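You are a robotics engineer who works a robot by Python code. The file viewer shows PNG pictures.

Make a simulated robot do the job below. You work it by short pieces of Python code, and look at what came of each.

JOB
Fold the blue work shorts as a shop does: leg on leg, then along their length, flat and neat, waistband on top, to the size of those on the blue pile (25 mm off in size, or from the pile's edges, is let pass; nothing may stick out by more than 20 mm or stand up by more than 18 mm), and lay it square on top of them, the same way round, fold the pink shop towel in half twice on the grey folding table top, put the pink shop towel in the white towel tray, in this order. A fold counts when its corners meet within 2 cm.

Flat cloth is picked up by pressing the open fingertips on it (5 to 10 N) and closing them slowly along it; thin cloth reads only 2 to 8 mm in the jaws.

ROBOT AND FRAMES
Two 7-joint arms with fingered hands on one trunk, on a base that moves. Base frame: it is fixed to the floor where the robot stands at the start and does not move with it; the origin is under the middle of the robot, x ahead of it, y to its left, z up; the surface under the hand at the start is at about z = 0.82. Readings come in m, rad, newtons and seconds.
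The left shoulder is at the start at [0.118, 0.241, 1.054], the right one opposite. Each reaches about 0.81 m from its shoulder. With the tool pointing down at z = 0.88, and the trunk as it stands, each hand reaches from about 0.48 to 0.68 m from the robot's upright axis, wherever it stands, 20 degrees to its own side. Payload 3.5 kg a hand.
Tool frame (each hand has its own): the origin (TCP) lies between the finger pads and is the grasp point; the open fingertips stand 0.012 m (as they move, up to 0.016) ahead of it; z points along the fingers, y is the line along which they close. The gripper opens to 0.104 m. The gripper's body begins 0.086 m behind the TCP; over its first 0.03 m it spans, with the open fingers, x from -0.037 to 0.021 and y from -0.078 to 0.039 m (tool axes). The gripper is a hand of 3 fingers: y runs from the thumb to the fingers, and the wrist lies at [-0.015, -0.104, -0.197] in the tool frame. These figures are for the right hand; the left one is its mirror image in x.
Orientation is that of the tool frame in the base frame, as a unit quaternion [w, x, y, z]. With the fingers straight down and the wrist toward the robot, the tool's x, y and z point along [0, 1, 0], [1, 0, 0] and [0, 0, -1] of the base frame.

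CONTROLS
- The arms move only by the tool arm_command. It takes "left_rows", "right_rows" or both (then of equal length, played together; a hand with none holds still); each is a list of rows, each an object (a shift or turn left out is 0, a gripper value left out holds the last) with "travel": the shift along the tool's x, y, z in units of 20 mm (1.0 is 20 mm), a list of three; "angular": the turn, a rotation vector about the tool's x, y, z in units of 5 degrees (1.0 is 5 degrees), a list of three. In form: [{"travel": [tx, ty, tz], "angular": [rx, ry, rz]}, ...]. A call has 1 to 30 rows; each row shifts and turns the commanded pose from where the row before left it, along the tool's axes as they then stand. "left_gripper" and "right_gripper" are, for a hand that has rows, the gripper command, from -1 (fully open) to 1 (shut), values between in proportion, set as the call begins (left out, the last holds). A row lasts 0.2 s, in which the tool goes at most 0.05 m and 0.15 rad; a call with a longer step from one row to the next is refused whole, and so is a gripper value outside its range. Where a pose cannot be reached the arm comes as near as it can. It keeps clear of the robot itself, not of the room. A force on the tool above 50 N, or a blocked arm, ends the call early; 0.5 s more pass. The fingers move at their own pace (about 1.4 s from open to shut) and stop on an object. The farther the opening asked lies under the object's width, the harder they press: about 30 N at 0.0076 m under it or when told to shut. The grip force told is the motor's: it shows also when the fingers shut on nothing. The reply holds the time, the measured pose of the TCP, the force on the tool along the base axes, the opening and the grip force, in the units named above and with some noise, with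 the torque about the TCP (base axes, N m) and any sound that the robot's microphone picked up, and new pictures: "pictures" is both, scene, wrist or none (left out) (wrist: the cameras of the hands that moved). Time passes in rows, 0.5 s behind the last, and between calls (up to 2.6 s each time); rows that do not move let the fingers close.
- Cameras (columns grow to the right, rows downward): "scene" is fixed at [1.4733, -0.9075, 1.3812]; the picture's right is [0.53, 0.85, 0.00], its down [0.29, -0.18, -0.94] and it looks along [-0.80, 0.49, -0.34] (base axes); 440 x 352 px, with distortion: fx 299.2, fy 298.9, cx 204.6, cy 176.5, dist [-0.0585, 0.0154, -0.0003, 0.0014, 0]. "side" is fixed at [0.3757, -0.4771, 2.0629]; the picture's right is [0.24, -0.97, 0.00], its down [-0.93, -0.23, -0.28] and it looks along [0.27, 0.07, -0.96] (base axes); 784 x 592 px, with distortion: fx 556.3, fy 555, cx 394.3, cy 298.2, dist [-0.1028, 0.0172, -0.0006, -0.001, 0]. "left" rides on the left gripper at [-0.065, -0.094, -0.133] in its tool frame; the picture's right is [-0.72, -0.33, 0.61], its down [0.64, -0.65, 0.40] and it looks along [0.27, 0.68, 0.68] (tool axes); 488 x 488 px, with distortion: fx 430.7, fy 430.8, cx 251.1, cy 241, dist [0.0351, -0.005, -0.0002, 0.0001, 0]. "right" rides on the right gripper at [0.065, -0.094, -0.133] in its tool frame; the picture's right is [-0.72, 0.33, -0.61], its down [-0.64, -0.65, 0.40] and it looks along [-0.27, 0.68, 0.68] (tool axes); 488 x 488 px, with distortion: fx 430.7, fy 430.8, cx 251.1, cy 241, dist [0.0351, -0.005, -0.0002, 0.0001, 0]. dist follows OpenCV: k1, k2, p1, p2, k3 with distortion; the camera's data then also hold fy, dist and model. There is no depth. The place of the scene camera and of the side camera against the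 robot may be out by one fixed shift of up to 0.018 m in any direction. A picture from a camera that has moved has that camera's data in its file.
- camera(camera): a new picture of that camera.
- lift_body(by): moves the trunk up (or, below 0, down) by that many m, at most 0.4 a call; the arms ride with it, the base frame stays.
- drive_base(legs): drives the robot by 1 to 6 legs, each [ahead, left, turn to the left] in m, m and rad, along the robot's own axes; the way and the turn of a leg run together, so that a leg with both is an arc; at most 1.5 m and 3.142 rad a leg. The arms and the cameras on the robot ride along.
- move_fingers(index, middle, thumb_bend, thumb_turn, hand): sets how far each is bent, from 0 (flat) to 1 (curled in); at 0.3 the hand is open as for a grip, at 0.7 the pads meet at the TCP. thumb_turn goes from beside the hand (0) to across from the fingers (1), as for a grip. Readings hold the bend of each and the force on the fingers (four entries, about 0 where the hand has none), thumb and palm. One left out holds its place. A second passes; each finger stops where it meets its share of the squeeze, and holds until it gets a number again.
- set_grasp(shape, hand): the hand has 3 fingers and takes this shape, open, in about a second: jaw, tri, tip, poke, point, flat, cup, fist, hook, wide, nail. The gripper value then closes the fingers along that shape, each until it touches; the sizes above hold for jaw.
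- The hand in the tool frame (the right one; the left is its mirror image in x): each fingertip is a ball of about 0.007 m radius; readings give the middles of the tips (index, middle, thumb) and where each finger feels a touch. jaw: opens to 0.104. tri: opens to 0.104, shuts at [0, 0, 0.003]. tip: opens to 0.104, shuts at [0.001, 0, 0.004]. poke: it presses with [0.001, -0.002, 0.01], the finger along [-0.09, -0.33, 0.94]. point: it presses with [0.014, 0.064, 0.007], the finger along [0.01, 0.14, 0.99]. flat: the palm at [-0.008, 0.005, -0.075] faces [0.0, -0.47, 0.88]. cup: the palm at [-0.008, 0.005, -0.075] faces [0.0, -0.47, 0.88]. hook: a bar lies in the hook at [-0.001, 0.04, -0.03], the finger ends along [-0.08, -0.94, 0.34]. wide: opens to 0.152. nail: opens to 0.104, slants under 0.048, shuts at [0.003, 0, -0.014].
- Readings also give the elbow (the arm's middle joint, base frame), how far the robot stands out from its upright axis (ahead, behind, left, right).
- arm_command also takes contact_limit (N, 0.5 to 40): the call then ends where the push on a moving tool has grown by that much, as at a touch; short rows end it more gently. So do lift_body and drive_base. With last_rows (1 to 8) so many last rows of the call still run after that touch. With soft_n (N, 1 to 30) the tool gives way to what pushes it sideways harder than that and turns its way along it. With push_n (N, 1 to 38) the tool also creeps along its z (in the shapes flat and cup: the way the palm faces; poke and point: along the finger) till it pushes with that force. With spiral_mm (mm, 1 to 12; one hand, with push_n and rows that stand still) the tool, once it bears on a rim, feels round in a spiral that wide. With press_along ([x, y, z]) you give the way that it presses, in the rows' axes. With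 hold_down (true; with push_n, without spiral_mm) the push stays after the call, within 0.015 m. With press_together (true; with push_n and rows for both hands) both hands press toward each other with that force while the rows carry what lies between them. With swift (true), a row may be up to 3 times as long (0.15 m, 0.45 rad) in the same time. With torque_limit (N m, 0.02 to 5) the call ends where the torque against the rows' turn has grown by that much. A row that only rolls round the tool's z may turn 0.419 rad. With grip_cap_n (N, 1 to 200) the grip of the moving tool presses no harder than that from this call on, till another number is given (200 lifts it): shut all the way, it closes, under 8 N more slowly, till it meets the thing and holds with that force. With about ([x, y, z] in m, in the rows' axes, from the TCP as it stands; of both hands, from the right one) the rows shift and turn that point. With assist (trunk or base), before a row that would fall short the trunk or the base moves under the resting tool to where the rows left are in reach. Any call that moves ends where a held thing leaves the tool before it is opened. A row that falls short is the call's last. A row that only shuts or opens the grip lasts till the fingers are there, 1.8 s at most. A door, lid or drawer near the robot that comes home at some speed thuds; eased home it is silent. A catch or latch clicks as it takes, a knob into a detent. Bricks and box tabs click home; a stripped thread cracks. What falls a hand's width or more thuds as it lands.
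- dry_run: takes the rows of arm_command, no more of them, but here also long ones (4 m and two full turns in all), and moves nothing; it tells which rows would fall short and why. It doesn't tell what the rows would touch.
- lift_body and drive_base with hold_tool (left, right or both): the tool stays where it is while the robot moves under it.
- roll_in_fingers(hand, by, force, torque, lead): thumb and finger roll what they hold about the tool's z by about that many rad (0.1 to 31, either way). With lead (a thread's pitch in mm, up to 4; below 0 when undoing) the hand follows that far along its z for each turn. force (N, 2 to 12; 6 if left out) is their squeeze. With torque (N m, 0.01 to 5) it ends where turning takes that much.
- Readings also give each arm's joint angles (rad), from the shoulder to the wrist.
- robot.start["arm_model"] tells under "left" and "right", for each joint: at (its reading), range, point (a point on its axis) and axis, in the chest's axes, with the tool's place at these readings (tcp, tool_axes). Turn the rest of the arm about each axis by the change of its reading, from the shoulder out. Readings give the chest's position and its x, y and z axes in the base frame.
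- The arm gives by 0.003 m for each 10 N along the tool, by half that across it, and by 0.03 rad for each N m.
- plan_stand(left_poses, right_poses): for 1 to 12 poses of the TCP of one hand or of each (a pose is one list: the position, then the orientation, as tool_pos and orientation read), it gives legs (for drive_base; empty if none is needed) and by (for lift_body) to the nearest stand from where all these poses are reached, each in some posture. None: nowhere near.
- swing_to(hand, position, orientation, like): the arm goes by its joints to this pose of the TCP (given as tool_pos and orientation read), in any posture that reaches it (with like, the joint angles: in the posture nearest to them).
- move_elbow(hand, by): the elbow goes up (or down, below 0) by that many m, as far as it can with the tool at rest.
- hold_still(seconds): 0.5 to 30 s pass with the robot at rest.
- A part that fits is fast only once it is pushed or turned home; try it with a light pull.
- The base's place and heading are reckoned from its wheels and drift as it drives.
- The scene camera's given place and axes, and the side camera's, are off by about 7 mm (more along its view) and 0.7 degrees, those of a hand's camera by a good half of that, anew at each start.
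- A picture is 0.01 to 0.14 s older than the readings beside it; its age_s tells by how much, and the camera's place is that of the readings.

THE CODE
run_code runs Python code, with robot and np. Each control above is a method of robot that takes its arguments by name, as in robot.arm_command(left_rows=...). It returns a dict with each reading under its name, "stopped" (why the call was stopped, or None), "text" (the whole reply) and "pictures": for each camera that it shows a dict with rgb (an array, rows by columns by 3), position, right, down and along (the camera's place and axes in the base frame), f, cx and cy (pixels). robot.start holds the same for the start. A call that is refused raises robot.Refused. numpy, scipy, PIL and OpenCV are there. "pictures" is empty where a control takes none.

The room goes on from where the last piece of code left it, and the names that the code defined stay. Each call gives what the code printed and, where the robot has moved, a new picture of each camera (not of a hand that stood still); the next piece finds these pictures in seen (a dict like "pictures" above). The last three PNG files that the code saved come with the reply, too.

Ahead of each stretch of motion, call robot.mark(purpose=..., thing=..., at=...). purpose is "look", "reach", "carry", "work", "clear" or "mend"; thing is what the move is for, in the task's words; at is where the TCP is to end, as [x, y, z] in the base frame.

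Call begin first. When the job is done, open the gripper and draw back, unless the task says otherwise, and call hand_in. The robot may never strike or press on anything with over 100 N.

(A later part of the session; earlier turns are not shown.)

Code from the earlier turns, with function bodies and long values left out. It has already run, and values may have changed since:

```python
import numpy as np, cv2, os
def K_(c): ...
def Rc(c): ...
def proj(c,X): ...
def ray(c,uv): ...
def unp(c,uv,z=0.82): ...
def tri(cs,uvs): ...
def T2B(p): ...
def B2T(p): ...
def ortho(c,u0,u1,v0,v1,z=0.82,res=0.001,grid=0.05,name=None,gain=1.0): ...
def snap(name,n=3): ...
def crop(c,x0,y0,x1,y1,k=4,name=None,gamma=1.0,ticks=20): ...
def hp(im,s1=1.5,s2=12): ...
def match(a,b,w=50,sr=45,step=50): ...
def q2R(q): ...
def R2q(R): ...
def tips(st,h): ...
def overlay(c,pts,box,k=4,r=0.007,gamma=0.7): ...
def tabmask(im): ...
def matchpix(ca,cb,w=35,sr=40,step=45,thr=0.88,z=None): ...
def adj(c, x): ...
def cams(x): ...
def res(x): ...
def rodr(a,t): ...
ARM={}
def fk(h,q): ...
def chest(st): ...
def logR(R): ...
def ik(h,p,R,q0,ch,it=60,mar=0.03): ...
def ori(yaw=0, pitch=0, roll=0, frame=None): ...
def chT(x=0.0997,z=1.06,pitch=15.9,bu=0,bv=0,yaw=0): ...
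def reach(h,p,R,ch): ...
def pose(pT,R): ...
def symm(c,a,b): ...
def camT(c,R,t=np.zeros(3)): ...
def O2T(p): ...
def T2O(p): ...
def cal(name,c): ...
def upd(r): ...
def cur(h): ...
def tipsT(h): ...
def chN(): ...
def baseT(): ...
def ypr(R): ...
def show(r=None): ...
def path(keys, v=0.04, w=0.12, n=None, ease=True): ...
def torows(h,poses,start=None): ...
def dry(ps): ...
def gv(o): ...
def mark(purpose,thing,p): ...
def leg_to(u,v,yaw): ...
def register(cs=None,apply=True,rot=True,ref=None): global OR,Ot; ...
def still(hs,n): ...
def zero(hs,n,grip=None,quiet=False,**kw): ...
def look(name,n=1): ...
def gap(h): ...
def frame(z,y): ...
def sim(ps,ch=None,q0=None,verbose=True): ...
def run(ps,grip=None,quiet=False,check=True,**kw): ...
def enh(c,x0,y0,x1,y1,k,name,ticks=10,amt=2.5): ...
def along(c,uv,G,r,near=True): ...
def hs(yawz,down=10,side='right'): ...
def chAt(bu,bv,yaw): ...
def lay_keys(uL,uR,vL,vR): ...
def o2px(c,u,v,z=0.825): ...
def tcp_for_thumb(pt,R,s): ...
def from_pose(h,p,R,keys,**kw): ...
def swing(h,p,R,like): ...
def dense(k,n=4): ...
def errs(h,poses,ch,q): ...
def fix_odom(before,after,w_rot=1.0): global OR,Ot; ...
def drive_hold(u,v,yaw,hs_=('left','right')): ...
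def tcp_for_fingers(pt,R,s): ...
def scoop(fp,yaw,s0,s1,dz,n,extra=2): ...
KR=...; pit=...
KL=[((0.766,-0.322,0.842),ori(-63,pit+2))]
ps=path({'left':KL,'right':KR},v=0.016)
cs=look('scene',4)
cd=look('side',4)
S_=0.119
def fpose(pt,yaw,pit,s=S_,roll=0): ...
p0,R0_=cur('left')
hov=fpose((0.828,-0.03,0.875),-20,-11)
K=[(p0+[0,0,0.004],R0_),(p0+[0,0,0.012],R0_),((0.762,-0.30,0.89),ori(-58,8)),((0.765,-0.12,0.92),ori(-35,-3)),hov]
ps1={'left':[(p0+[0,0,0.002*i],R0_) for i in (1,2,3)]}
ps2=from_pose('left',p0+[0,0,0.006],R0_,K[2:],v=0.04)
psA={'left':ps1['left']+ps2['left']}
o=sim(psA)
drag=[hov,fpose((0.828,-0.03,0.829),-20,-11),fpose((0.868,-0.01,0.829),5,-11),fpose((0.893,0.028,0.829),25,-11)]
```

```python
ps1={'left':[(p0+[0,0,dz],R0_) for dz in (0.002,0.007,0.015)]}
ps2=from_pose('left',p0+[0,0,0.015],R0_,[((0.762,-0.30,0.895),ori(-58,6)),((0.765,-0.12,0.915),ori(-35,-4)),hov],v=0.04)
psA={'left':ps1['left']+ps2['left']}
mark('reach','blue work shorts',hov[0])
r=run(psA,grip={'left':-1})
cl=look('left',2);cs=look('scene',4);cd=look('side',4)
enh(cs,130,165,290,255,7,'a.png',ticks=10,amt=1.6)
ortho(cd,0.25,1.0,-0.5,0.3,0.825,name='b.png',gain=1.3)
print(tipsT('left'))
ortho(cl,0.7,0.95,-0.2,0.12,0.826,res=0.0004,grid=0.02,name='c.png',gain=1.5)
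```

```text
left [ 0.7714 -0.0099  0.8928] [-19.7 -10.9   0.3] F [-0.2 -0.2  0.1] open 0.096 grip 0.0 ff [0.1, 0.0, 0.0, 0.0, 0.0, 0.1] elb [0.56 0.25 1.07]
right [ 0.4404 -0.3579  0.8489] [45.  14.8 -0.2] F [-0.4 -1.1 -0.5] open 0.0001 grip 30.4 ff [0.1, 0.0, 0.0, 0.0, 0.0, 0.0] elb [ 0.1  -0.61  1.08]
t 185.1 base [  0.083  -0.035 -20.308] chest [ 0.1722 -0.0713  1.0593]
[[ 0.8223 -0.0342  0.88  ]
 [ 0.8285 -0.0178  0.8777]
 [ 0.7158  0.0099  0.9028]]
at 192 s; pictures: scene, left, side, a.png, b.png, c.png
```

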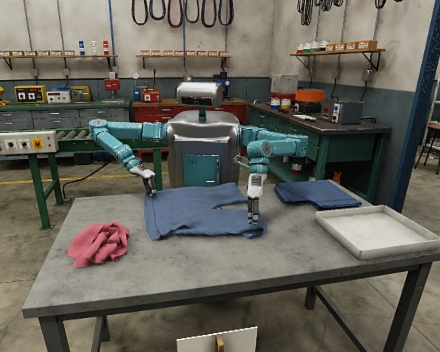

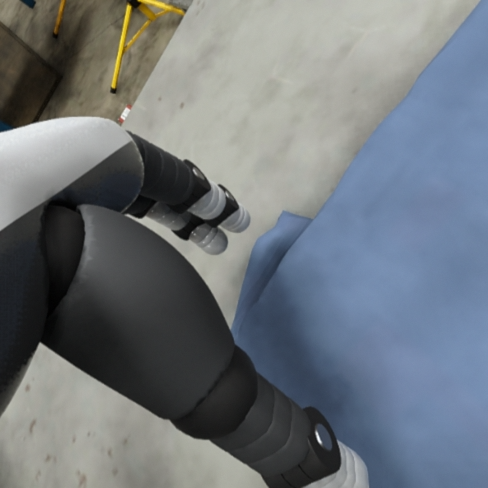

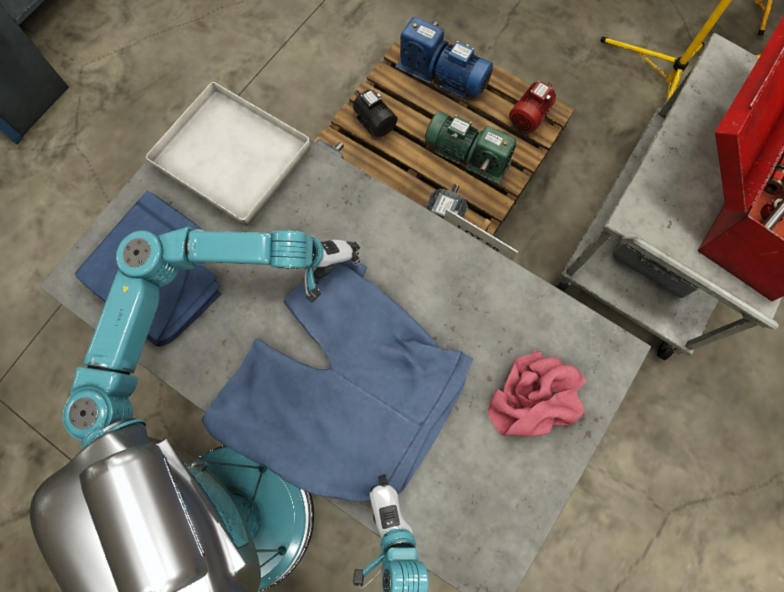

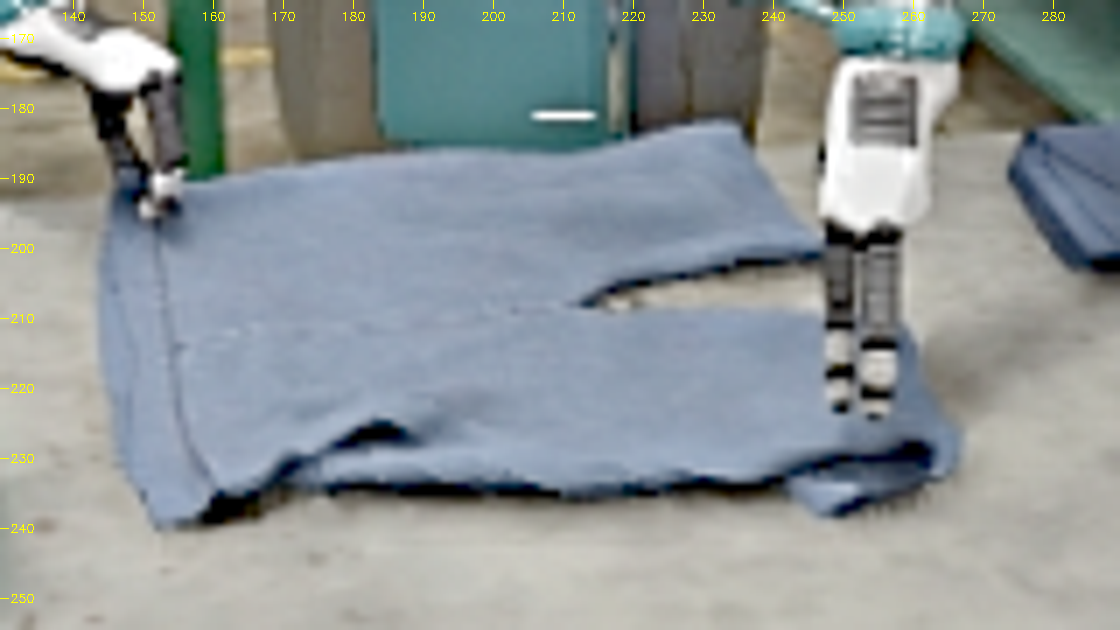

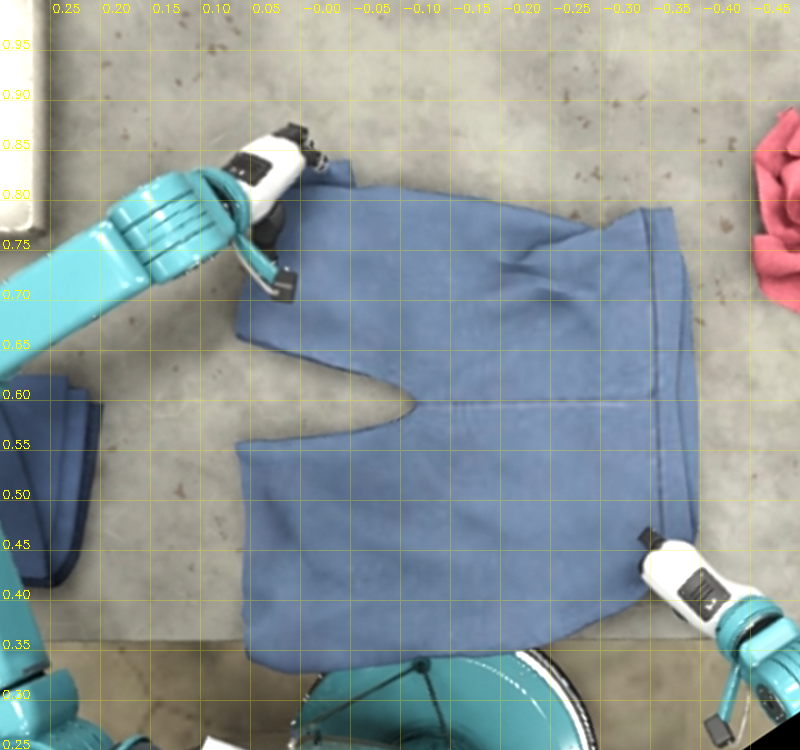

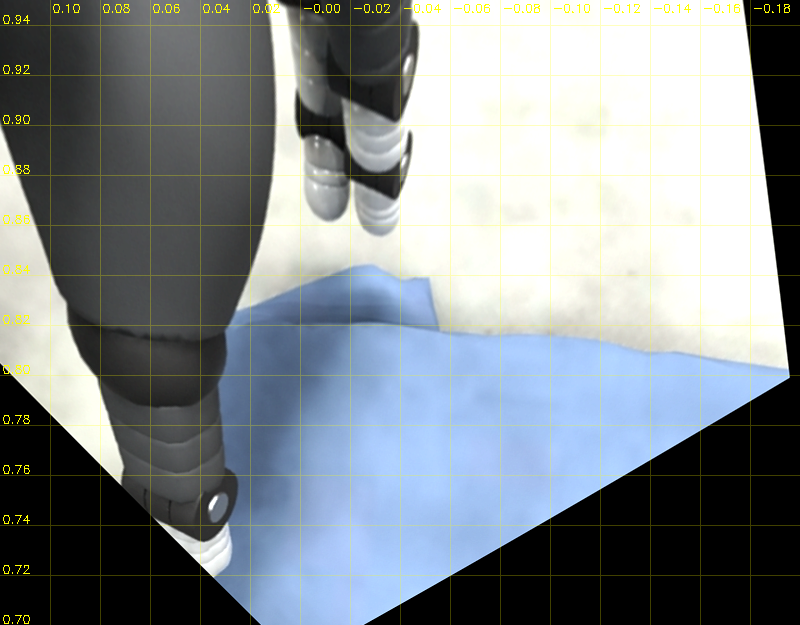

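```python
tgt=fpose((0.825,-0.030,0.834),-20,-11)
mark('work','blue work shorts',fpose((0.893,0.028,0.829),20,-11)[0])
r=run(path({'left':[tgt]},v=0.016),quiet=True)
r=zero(['left'],3,push_n=5)
print(tipsT('left'))
p,R=cur('left');t_=tipsT('left');z0=t_[:2,2].mean()
off=p-fpose(t_[:2].mean(0),-20,-11)[0]
def fp2(pt,y): 
    a,b=fpose(pt,y,-11);return (a+off,b)
K=[fp2((0.850,-0.022,z0),-8),fp2((0.874,-0.003,z0),5),fp2((0.892,0.024,z0),18)]
ps=path({'left':K},v=0.012)
sim(ps)
r=run(ps,push_n=5)
print(tipsT('left'))
cl=look('left',2);cs=look('scene',4);cd=look('side',4)
enh(cs,130,165,300,265,7,'a.png',ticks=10,amt=1.6)
ortho(cd,0.25,1.0,-0.5,0.3,0.825,name='b.png',gain=1.3)
```

```text
left [ 0.7708 -0.013   0.8441] [-19.7 -10.4   0.4] F [0.5 0.5 3.8] open 0.096 grip 0.0 ff [0.0, 0.1, 0.0, 0.0, 0.0, 0.0] elb [0.56 0.25 1.05]
right [ 0.4402 -0.358   0.849 ] [45.  14.8 -0.3] F [ 0.1 -0.3 -0.1] open 0.0001 grip 30.0 ff [0.0, 0.1, 0.0, 0.1, 0.0, 0.0] elb [ 0.11 -0.6   1.08]
t 196.9 base [  0.083  -0.034 -20.308] chest [ 0.1722 -0.0707  1.0598]
[[ 0.8217 -0.0374  0.8318]
 [ 0.828  -0.021   0.8295]
 [ 0.715   0.0069  0.8537]]
sim left err 0.0001 lowest joint over table 1.053 q [ 1.86  0.6  -1.57  1.13  1.15 -1.41  1.23] elbow [0.57 0.19 1.06]
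left [0.8367 0.0044 0.8445] [ 17.6 -10.5  -0.4] F [-1.  -3.9  9.4] open 0.096 grip 0.0 ff [0.0, 0.1, 0.0, 0.1, 0.1, 0.1] elb [0.57 0.2  1.05]
right [ 0.4398 -0.3591  0.8501] [45.  14.8 -0.3] F [ 0.5  0.6 -0.1] open 0.0001 grip 30.0 ff [0.1, 0.1, 0.1, 0.1, 0.0, 0.0] elb [ 0.11 -0.6   1.08]
t 200.0 base [  0.083  -0.035 -20.308] chest [ 0.171  -0.0718  1.0595]
[[ 0.892   0.0159  0.8322]
 [ 0.8871  0.0327  0.8296]
 [ 0.7796 -0.014   0.8533]]
at 207 s; pictures: scene, left, side, a.png, b.png
```

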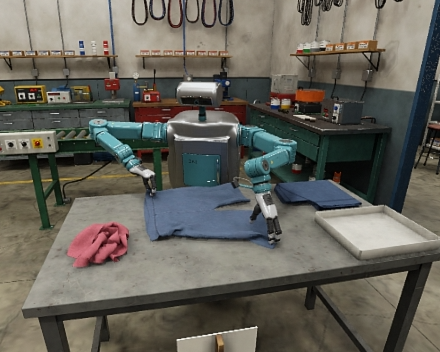

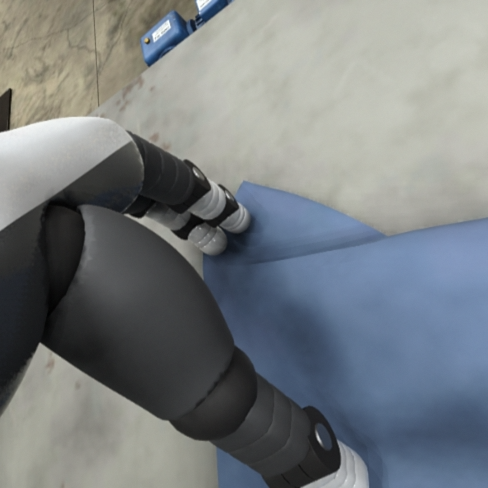

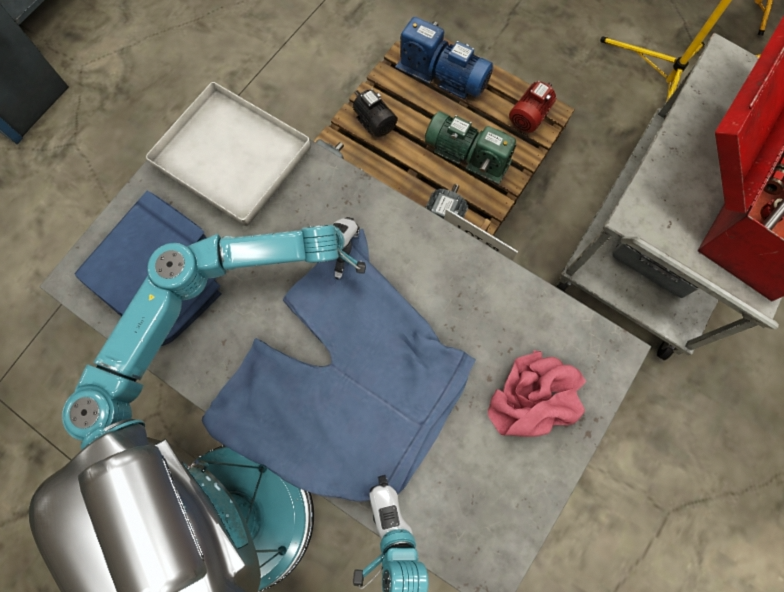

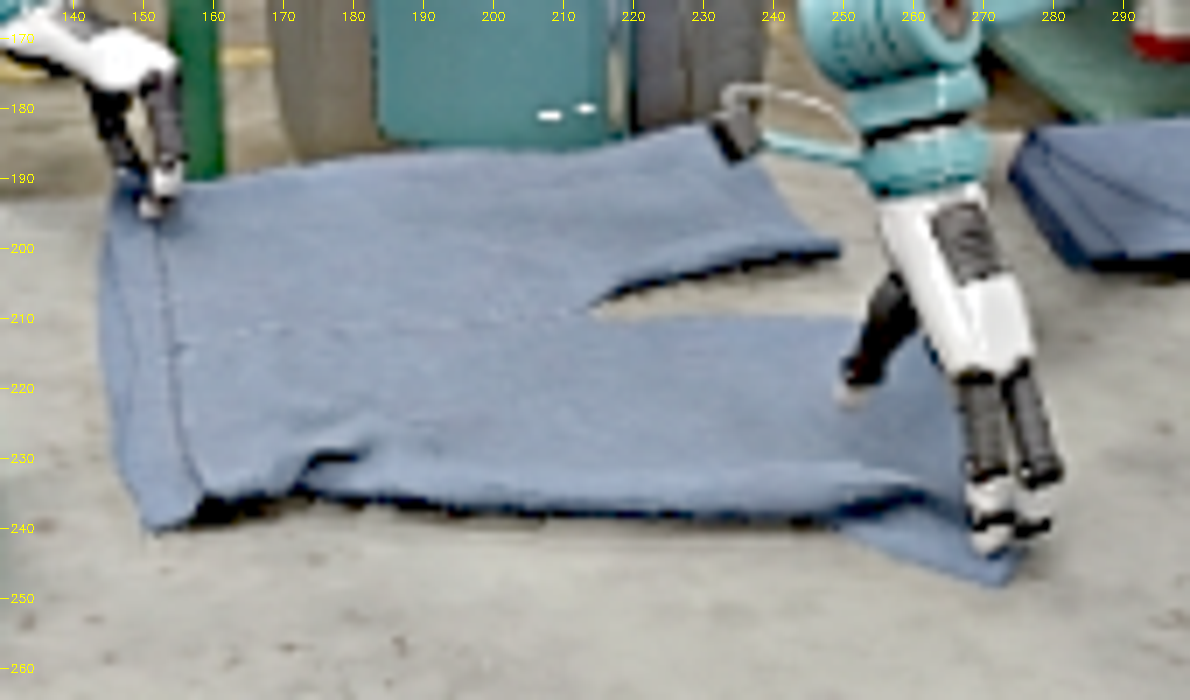

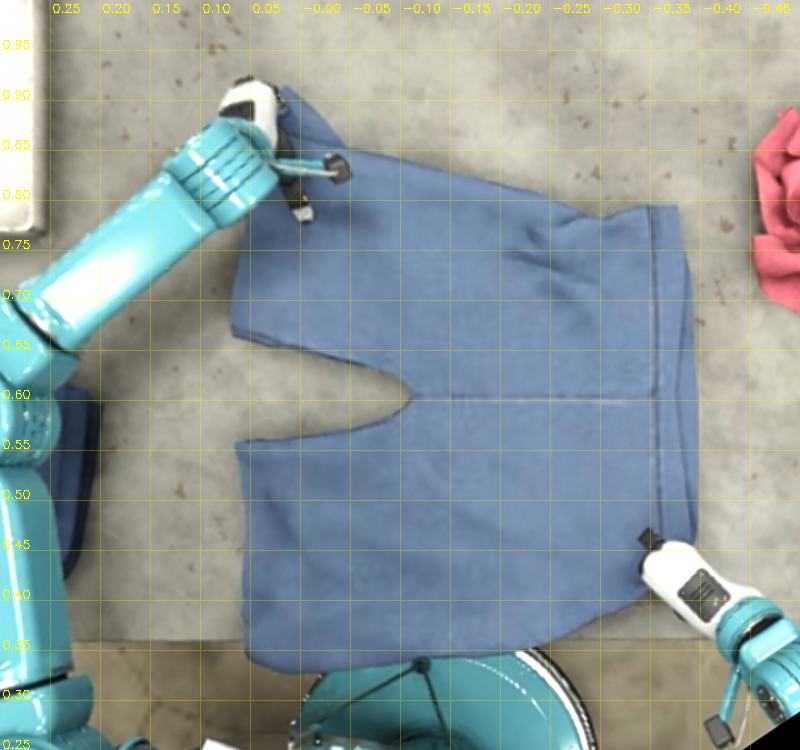

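```python
p,R=cur('left')
ps=path({'left':[(p+[0.003,0.036,0.0006],R)]},v=0.012)
r=run(ps,push_n=5)
print(tipsT('left'))
cl=look('left',2);cs=look('scene',4);cd=look('side',4)
enh(cs,130,165,300,265,7,'a.png',ticks=10,amt=1.6)
ortho(cd,0.25,1.0,-0.5,0.3,0.825,name='b.png',gain=1.3)
```

```text
left [0.8396 0.0387 0.8446] [ 17.5 -10.9  -0.3] F [-1.8 -3.3  5.9] open 0.0959 grip 0.1 ff [0.1, 0.1, 0.0, 0.0, 0.0, 0.0] elb [0.57 0.22 1.05]
right [ 0.4404 -0.3594  0.8489] [45.  14.8 -0.3] F [1.2 1.4 0.2] open 0.0001 grip 29.6 ff [0.0, 0.0, 0.0, 0.0, 0.0, 0.0] elb [ 0.11 -0.6   1.08]
t 211.4 base [  0.083  -0.035 -20.308] chest [ 0.1715 -0.0717  1.0594]
[[0.8949 0.05   0.8319]
 [0.8899 0.0668 0.8294]
 [0.7826 0.0203 0.8538]]
at 219 s; pictures: scene, left, side, a.png, b.png
```

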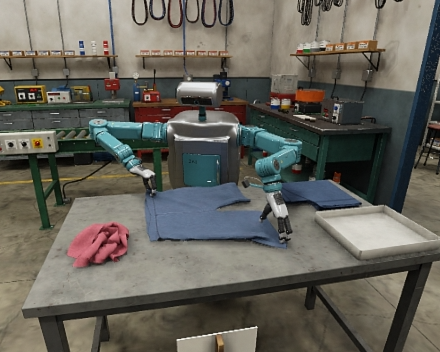

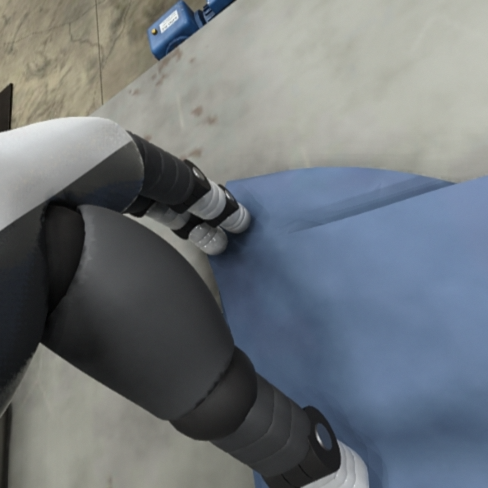

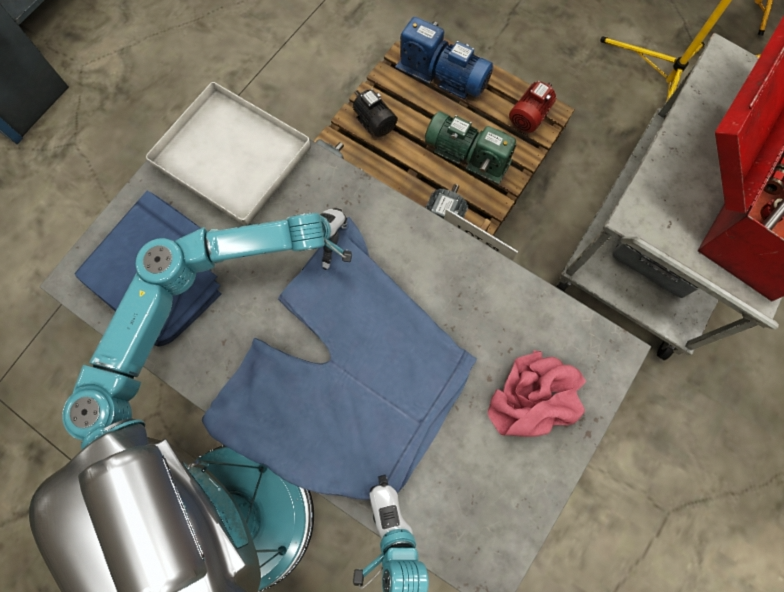

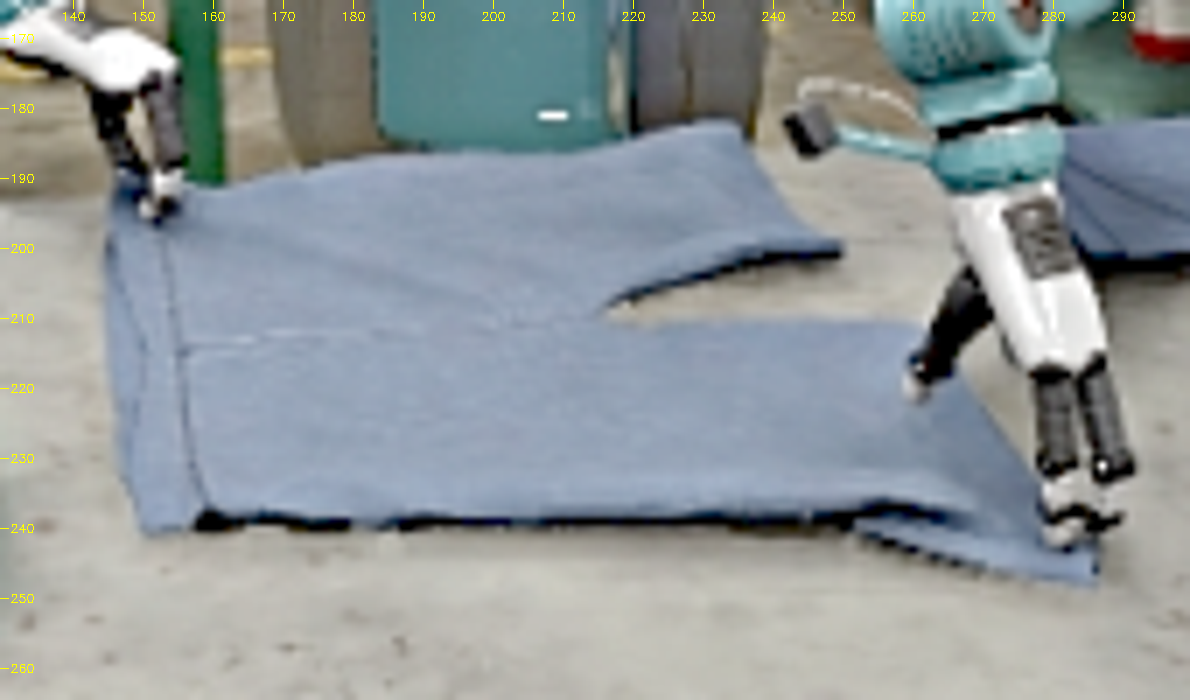

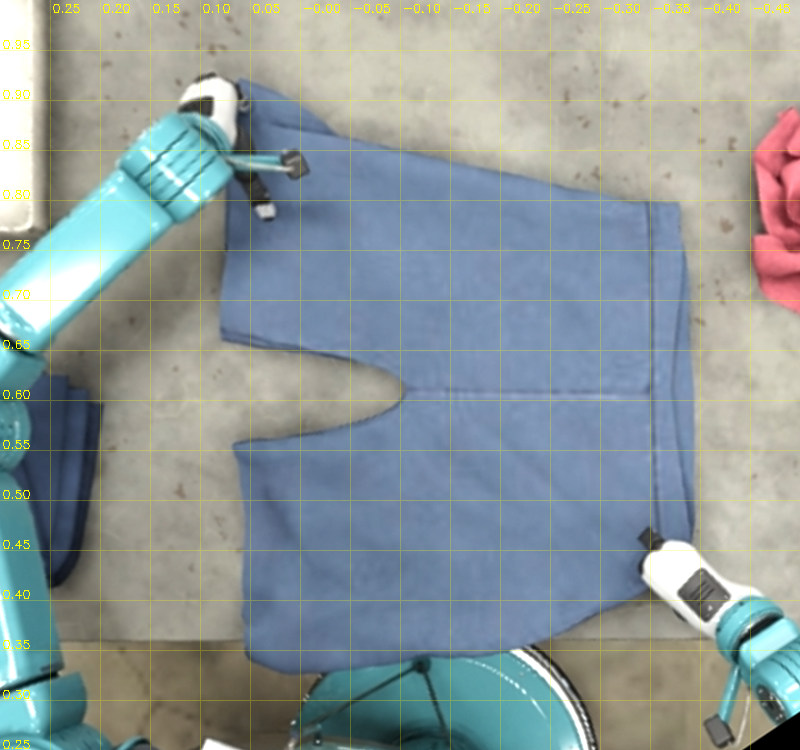

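```python
ortho(cl,0.76,0.96,-0.14,0.12,0.826,res=0.0003,grid=0.02,name='c.png',gain=1.3)
p,R=cur('left')
Rp=ori(10,0.6);pc=np.array([0.868,0.038,0.842])
ps=path({'left':[(p+[0.004,0,0.016],ori(16,-9)),(pc+[-0.004,0,0.016],ori(11,-1)),(pc,Rp)]},v=0.012,w=0.06)
sim(ps);dry(ps)
for a,b in ps['left']: print(a,ypr(b))
```

```text
sim left err 0.0001 lowest joint over table 1.038 q [ 1.81  0.73 -1.57  1.27  0.96 -1.25  1.17] elbow [0.56 0.23 1.05]
dry: 7 rows; every row is in reach
left fingertips at the last pose, as now bent (base frame): [[0.883, -0.284, 0.835], [0.887, -0.267, 0.833], [0.768, -0.258, 0.836]]
[0.8406 0.0387 0.852 ] [ 17.1 -10.4  -0.2]
[0.8436 0.0387 0.8606] [16. -9. -0.]
[0.8497 0.0385 0.8603] [14.4 -6.5  0. ]
[0.8579 0.0382 0.8595] [12.4 -3.4  0. ]
[0.864 0.038 0.858] [11. -1.  0.]
[0.8671 0.038  0.849 ] [10.2  0.2  0. ]
[0.868 0.038 0.842] [10.   0.6  0. ]
at 221 s; pictures: scene, side, c.png
```

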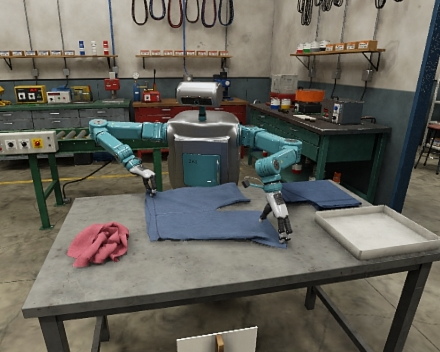

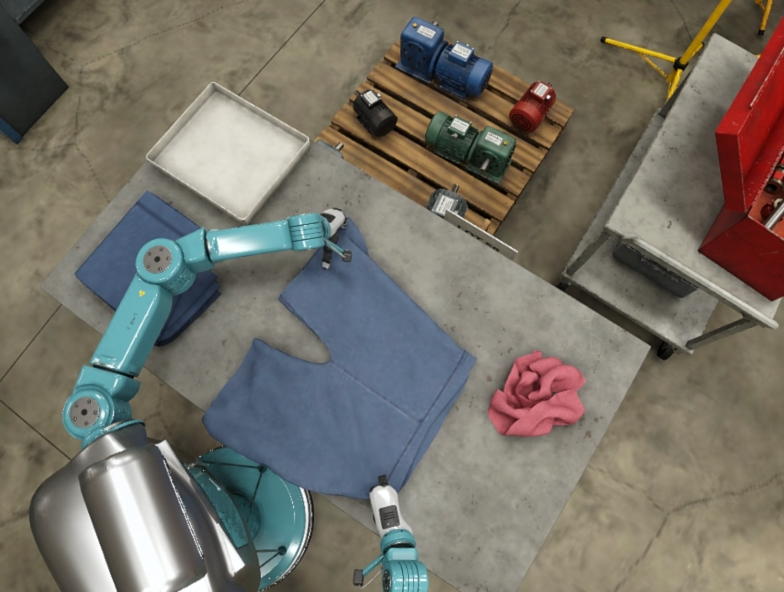

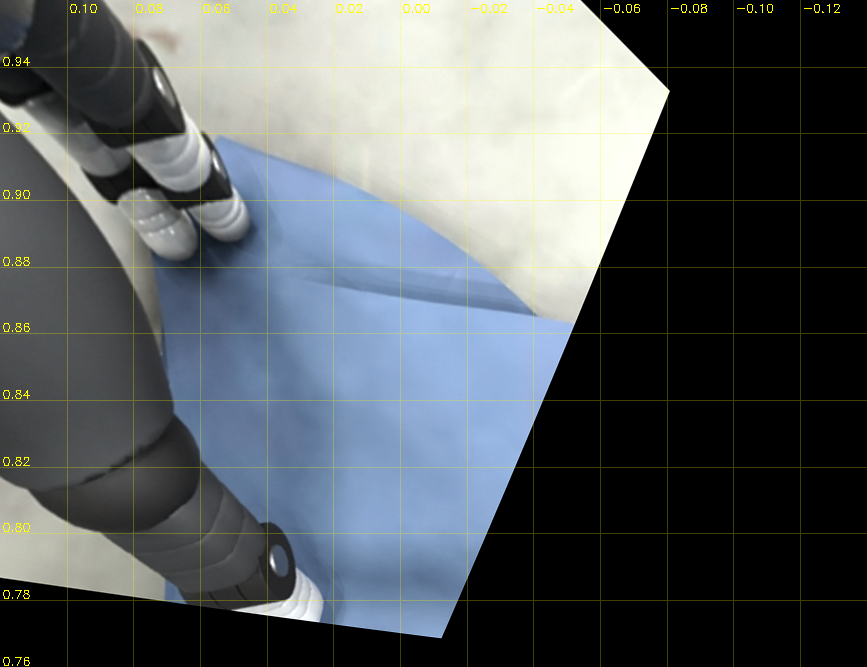

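```python
Rp=ori(8,0.6);pc=np.array([0.862,0.041,0.842])
ps=path({'left':[(p+[0.003,0,0.016],ori(16,-9)),(pc+[-0.003,0,0.015],ori(10,-1)),(pc,Rp)]},v=0.012,w=0.06)
mark('reach','blue work shorts',pc)
r=run(ps,grip={'left':gv(0.048)},quiet=True)
r=zero(['left'],4,push_n=8)
print(tipsT('left'))
p,R=cur('left');y=R[:,1]*[1,1,0]
ps={'left':[(p-y*0.024*min(1,(i+1)/5),R) for i in range(9)]}
r=run(ps,grip={'left':1},push_n=8)
print(tipsT('left'),gap('left'))
cl=look('left',2)
crop(cl,100,130,488,488,2,'a.png',gamma=0.6)
```

```text
left [0.8625 0.0442 0.8338] [8.2 0.2 0. ] F [-1.5  0.7  7.6] open 0.0473 grip 0.0 ff [0.0, 0.0, 0.1, 0.1, 0.2, 0.0] elb [0.56 0.24 1.04]
right [ 0.4401 -0.3594  0.8487] [45.  14.8 -0.3] F [ 0.1 -0.1  0.1] open 0.0001 grip 30.1 ff [0.0, 0.0, 0.1, 0.0, 0.0, 0.0] elb [ 0.11 -0.6   1.08]
t 226.2 base [  0.083  -0.035 -20.308] chest [ 0.1712 -0.07    1.0589]
[[0.8941 0.0428 0.8296]
 [0.891  0.0586 0.8288]
 [0.8312 0.0391 0.8311]]
left [0.8383 0.0392 0.8341] [ 8.1  0.3 -0.1] F [ 1.6 -0.2  9.3] open 0.0 grip 16.1 ff [0.0, 0.1, 0.0, 0.0, 0.0, 0.0] elb [0.56 0.26 1.04]
right [ 0.4401 -0.3594  0.8489] [45.  14.8 -0.3] F [ 0.  -0.1  0. ] open 0.0001 grip 29.9 ff [0.0, 0.0, 0.1, 0.1, 0.0, 0.0] elb [ 0.11 -0.6   1.08]
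t 228.5 base [  0.083  -0.035 -20.308] chest [ 0.1712 -0.07    1.0589]
[[0.8438 0.033  0.8288]
 [0.8412 0.0509 0.8293]
 [0.823  0.0379 0.8305]] [0.0199 0.0198]
at 229 s; pictures: scene, left, side, a.png
```

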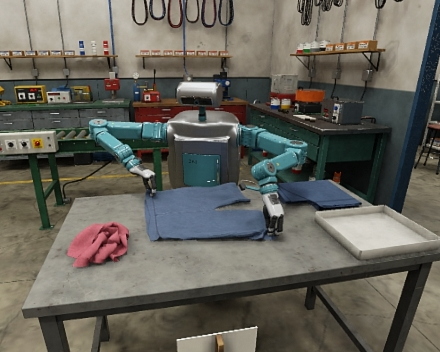

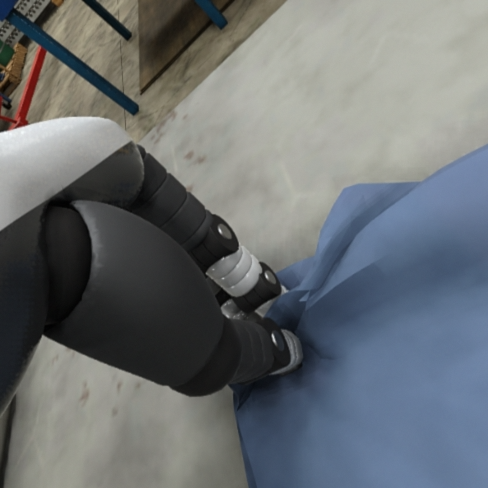

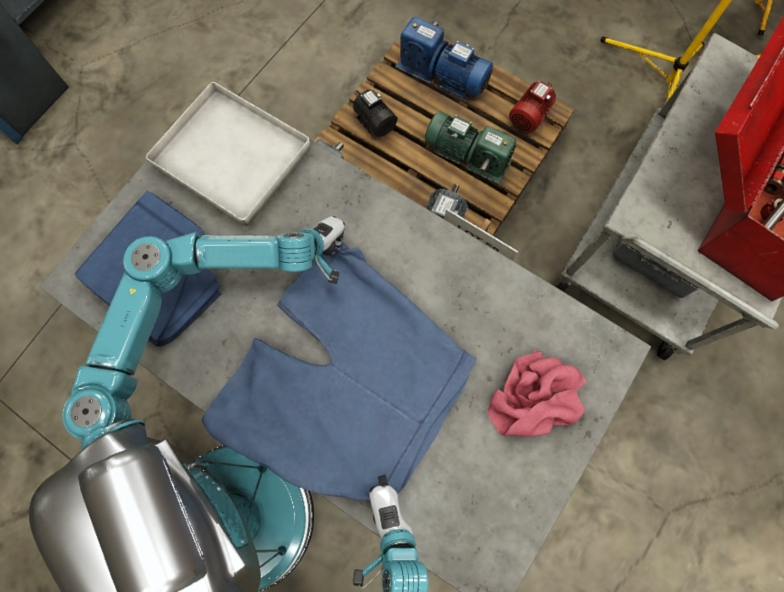

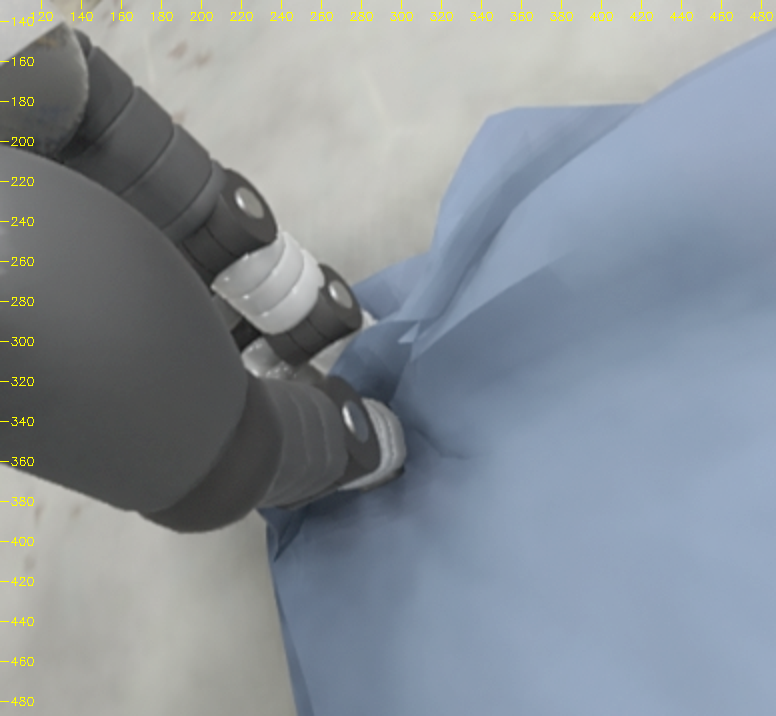

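```python
ps=path({'left':[((0.836,0.040,0.865),ori(8,2)),((0.824,0.042,0.94),ori(8,6))]},v=0.025)
mark('work','blue work shorts',(0.824,0.042,0.94))
r=run(ps)
print(gap('left'))
cl=look('left',2);cs=look('scene',4);cd=look('side',4)
enh(cs,130,165,300,265,7,'a.png',ticks=10,amt=1.6)
ortho(cd,0.25,1.0,-0.5,0.3,0.825,name='b.png',gain=1.3)
```

```text
left [0.8241 0.0428 0.9338] [8.  5.4 0.3] F [ 0.2 -0.2  0.2] open 0.0 grip 29.6 ff [0.0, 0.0, 0.0, 0.0, 0.0, 0.0] elb [0.55 0.27 1.08]
right [ 0.4409 -0.3593  0.8488] [45.  14.8 -0.2] F [-0.2 -0.1  0.6] open 0.0001 grip 30.4 ff [0.1, 0.1, 0.0, 0.0, 0.0, 0.0] elb [ 0.11 -0.6   1.08]
t 230.6 base [  0.083  -0.035 -20.308] chest [ 0.1726 -0.0713  1.0599]
[0.0146 0.0178]
at 231 s; pictures: scene, left, side, a.png, b.png
```

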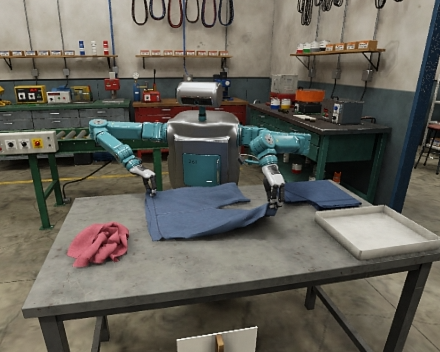

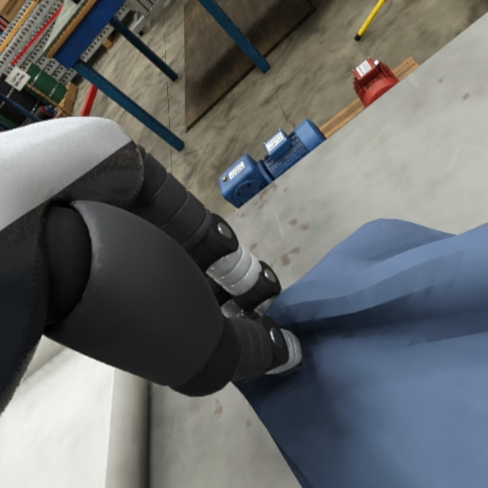

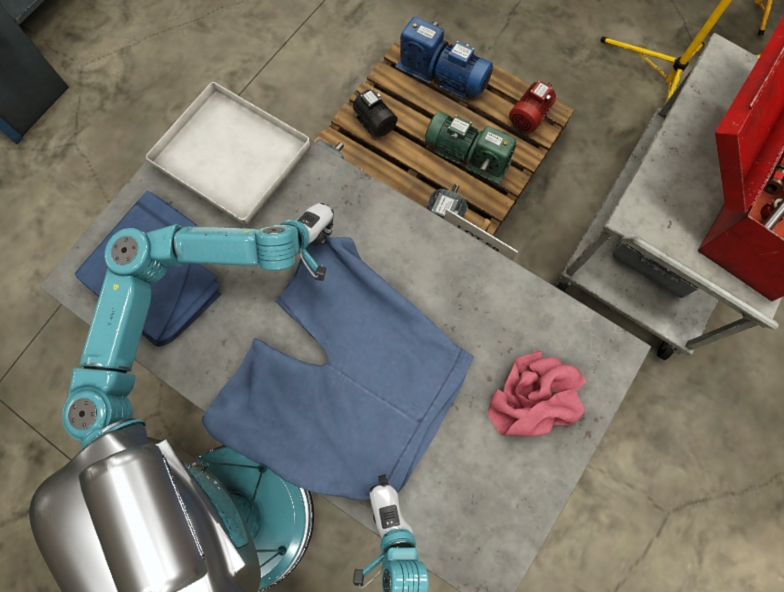

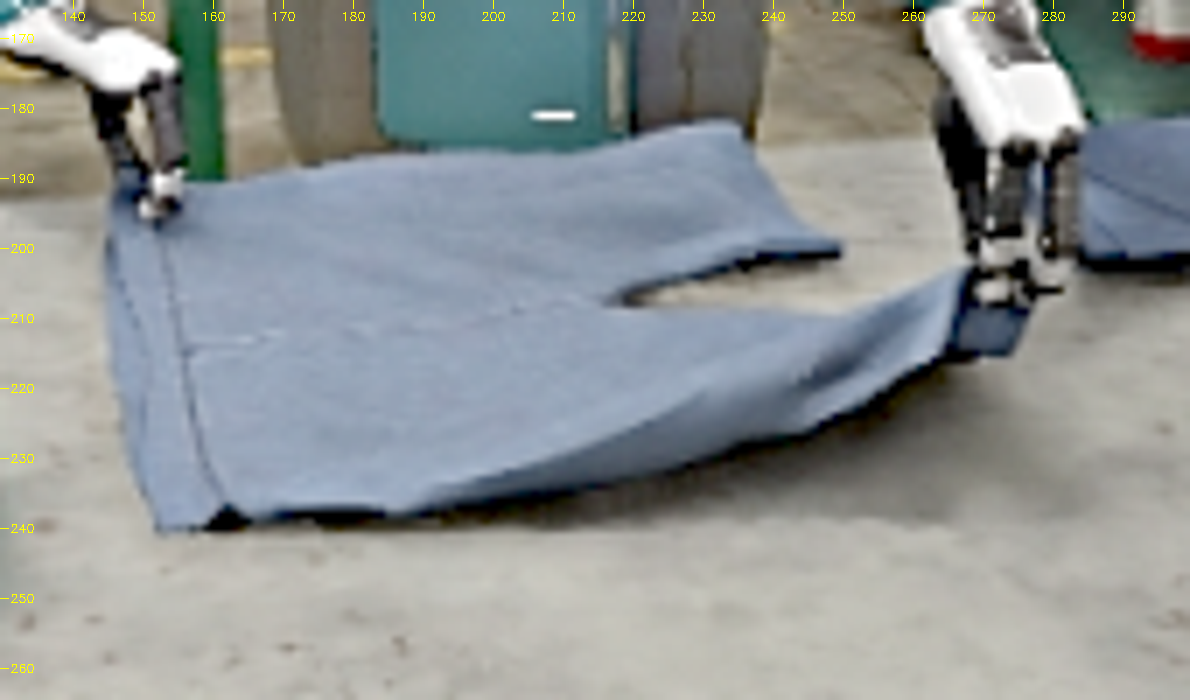

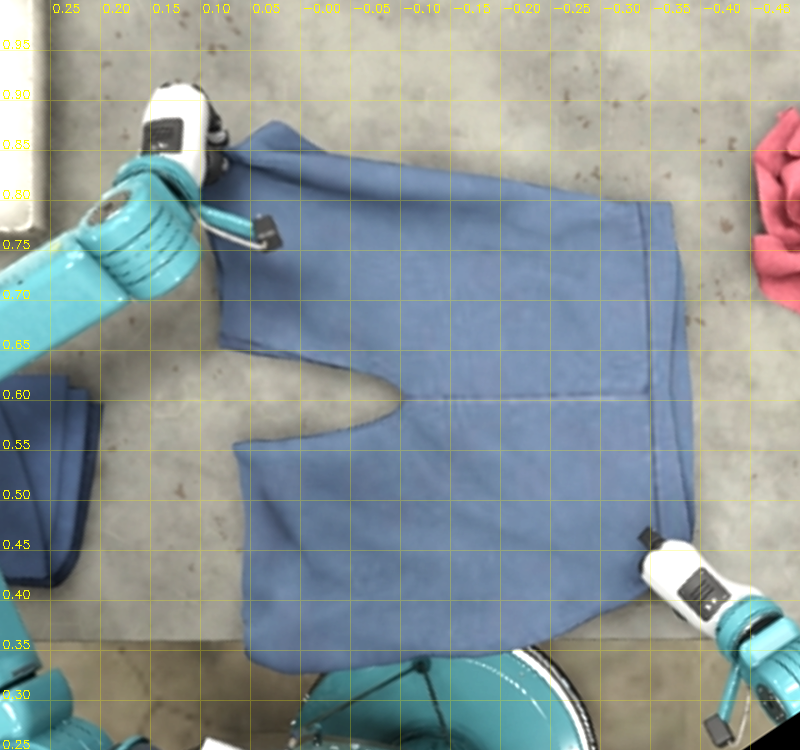

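```python
ps=path({'left':[((0.765,0.052,0.945),ori(25,14))]},v=0.02)
sim(ps)
r=run(ps)
cl=look('left',2);cs=look('scene',4);cd=look('side',4)
enh(cs,130,165,300,265,7,'a.png',ticks=10,amt=1.6)
ortho(cd,0.25,1.0,-0.5,0.3,0.825,name='b.png',gain=1.3)
```

```text
sim left err 0.0 lowest joint over table 1.078 q [ 1.97  0.86 -1.53  1.9   0.8  -1.84  1.67] elbow [0.55 0.27 1.08]
left [0.7652 0.0509 0.9444] [25.2 14.3  0. ] F [ 0.4 -0.9 -0.1] open 0.0 grip 29.8 ff [0.0, 0.0, 0.0, 0.0, 0.0, 0.0] elb [0.55 0.27 1.08]
right [ 0.4407 -0.3595  0.8486] [45.  14.8 -0.2] F [-0.4 -0.8 -0.3] open 0.0001 grip 30.1 ff [0.1, 0.0, 0.0, 0.1, 0.1, 0.1] elb [ 0.11 -0.6   1.08]
t 232.2 base [  0.083  -0.035 -20.308] chest [ 0.1726 -0.0714  1.0599]
at 232 s; pictures: scene, left, side, a.png, b.png
```

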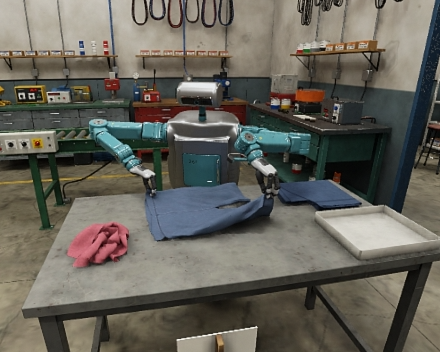

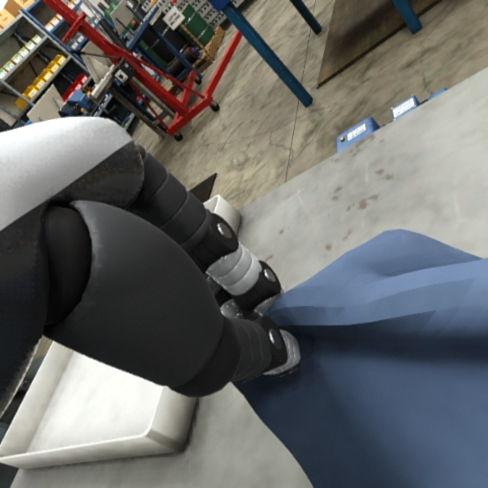

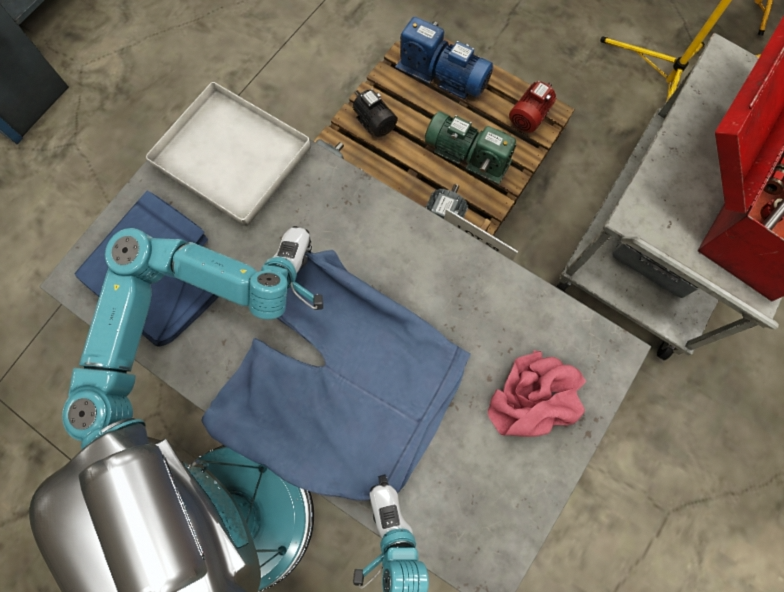

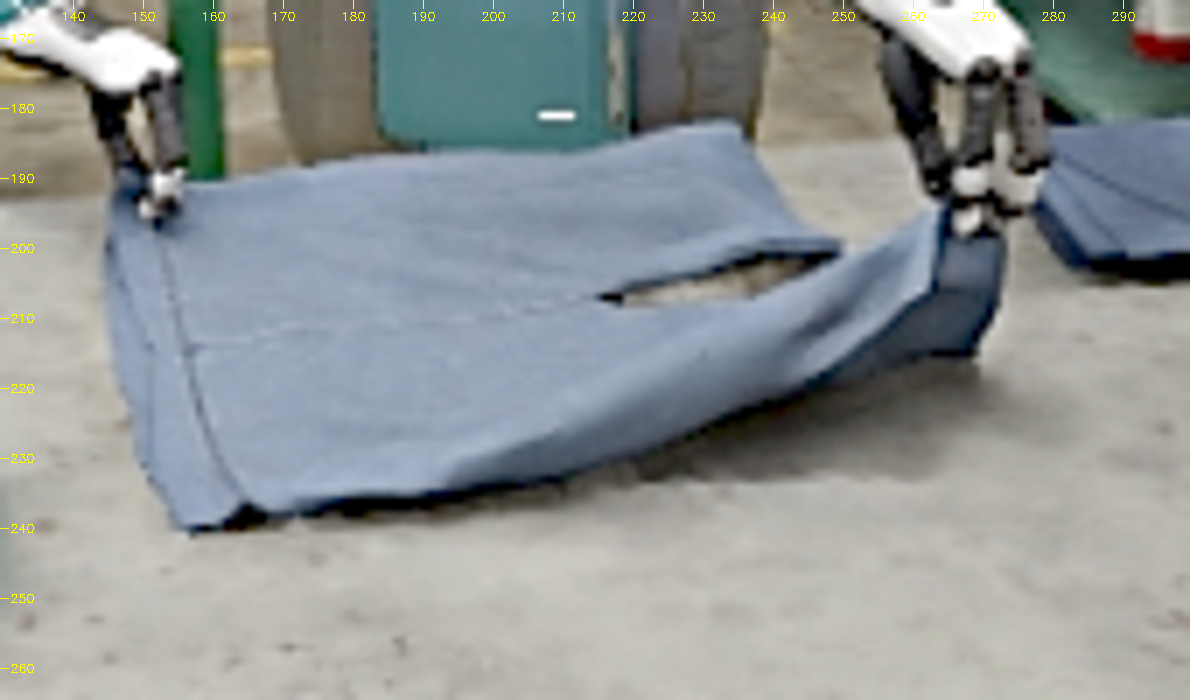

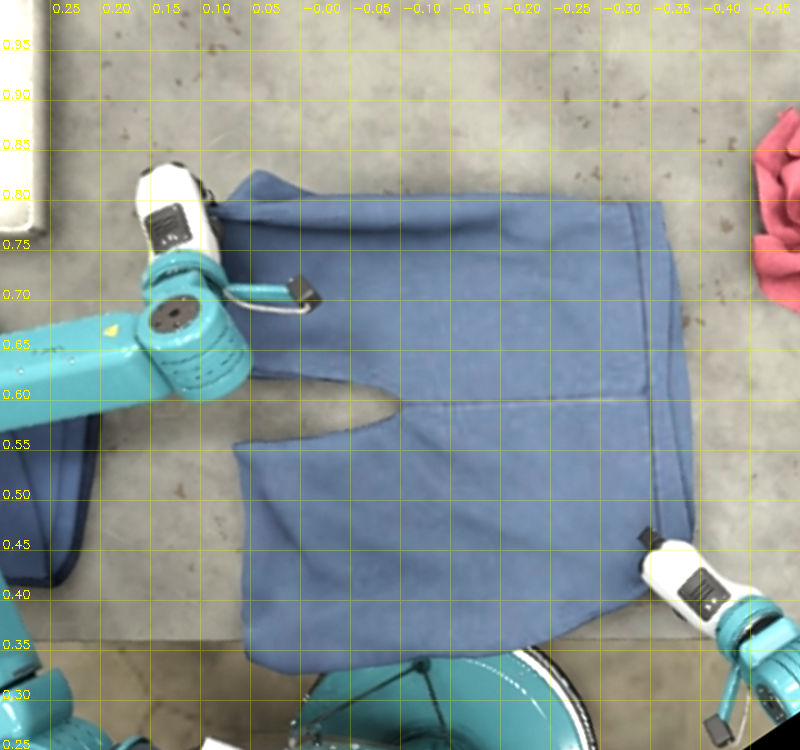

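```python
ps=path({'left':[((0.765,0.050,0.90),ori(20,10)),((0.772,0.048,0.846),ori(14,4))]},v=0.02)
sim(ps)
r=run(ps)
cl=look('left',2);cs=look('scene',4);cd=look('side',4)
enh(cs,130,165,300,265,7,'a.png',ticks=10,amt=1.6)
ortho(cd,0.25,1.0,-0.5,0.3,0.825,name='b.png',gain=1.3)
```

```text
sim left err 0.0002 lowest joint over table 1.035 q [ 1.78  0.93 -1.55  1.84  0.81 -1.51  1.53] elbow [0.54 0.29 1.04]
left [0.7713 0.0473 0.8472] [13.9  3.7 -0.4] F [-0.3  0.4  0.8] open 0.0 grip 30.1 ff [0.1, 0.1, 0.0, 0.1, 0.0, 0.0] elb [0.54 0.29 1.05]
right [ 0.4407 -0.3592  0.8489] [45.  14.8 -0.3] F [ 0.7  1.  -0.6] open 0.0001 grip 29.9 ff [0.1, 0.0, 0.0, 0.1, 0.0, 0.0] elb [ 0.1  -0.61  1.08]
t 234.0 base [  0.083  -0.034 -20.308] chest [ 0.1721 -0.0707  1.0589]
at 234 s; pictures: scene, left, side, a.png, b.png
```

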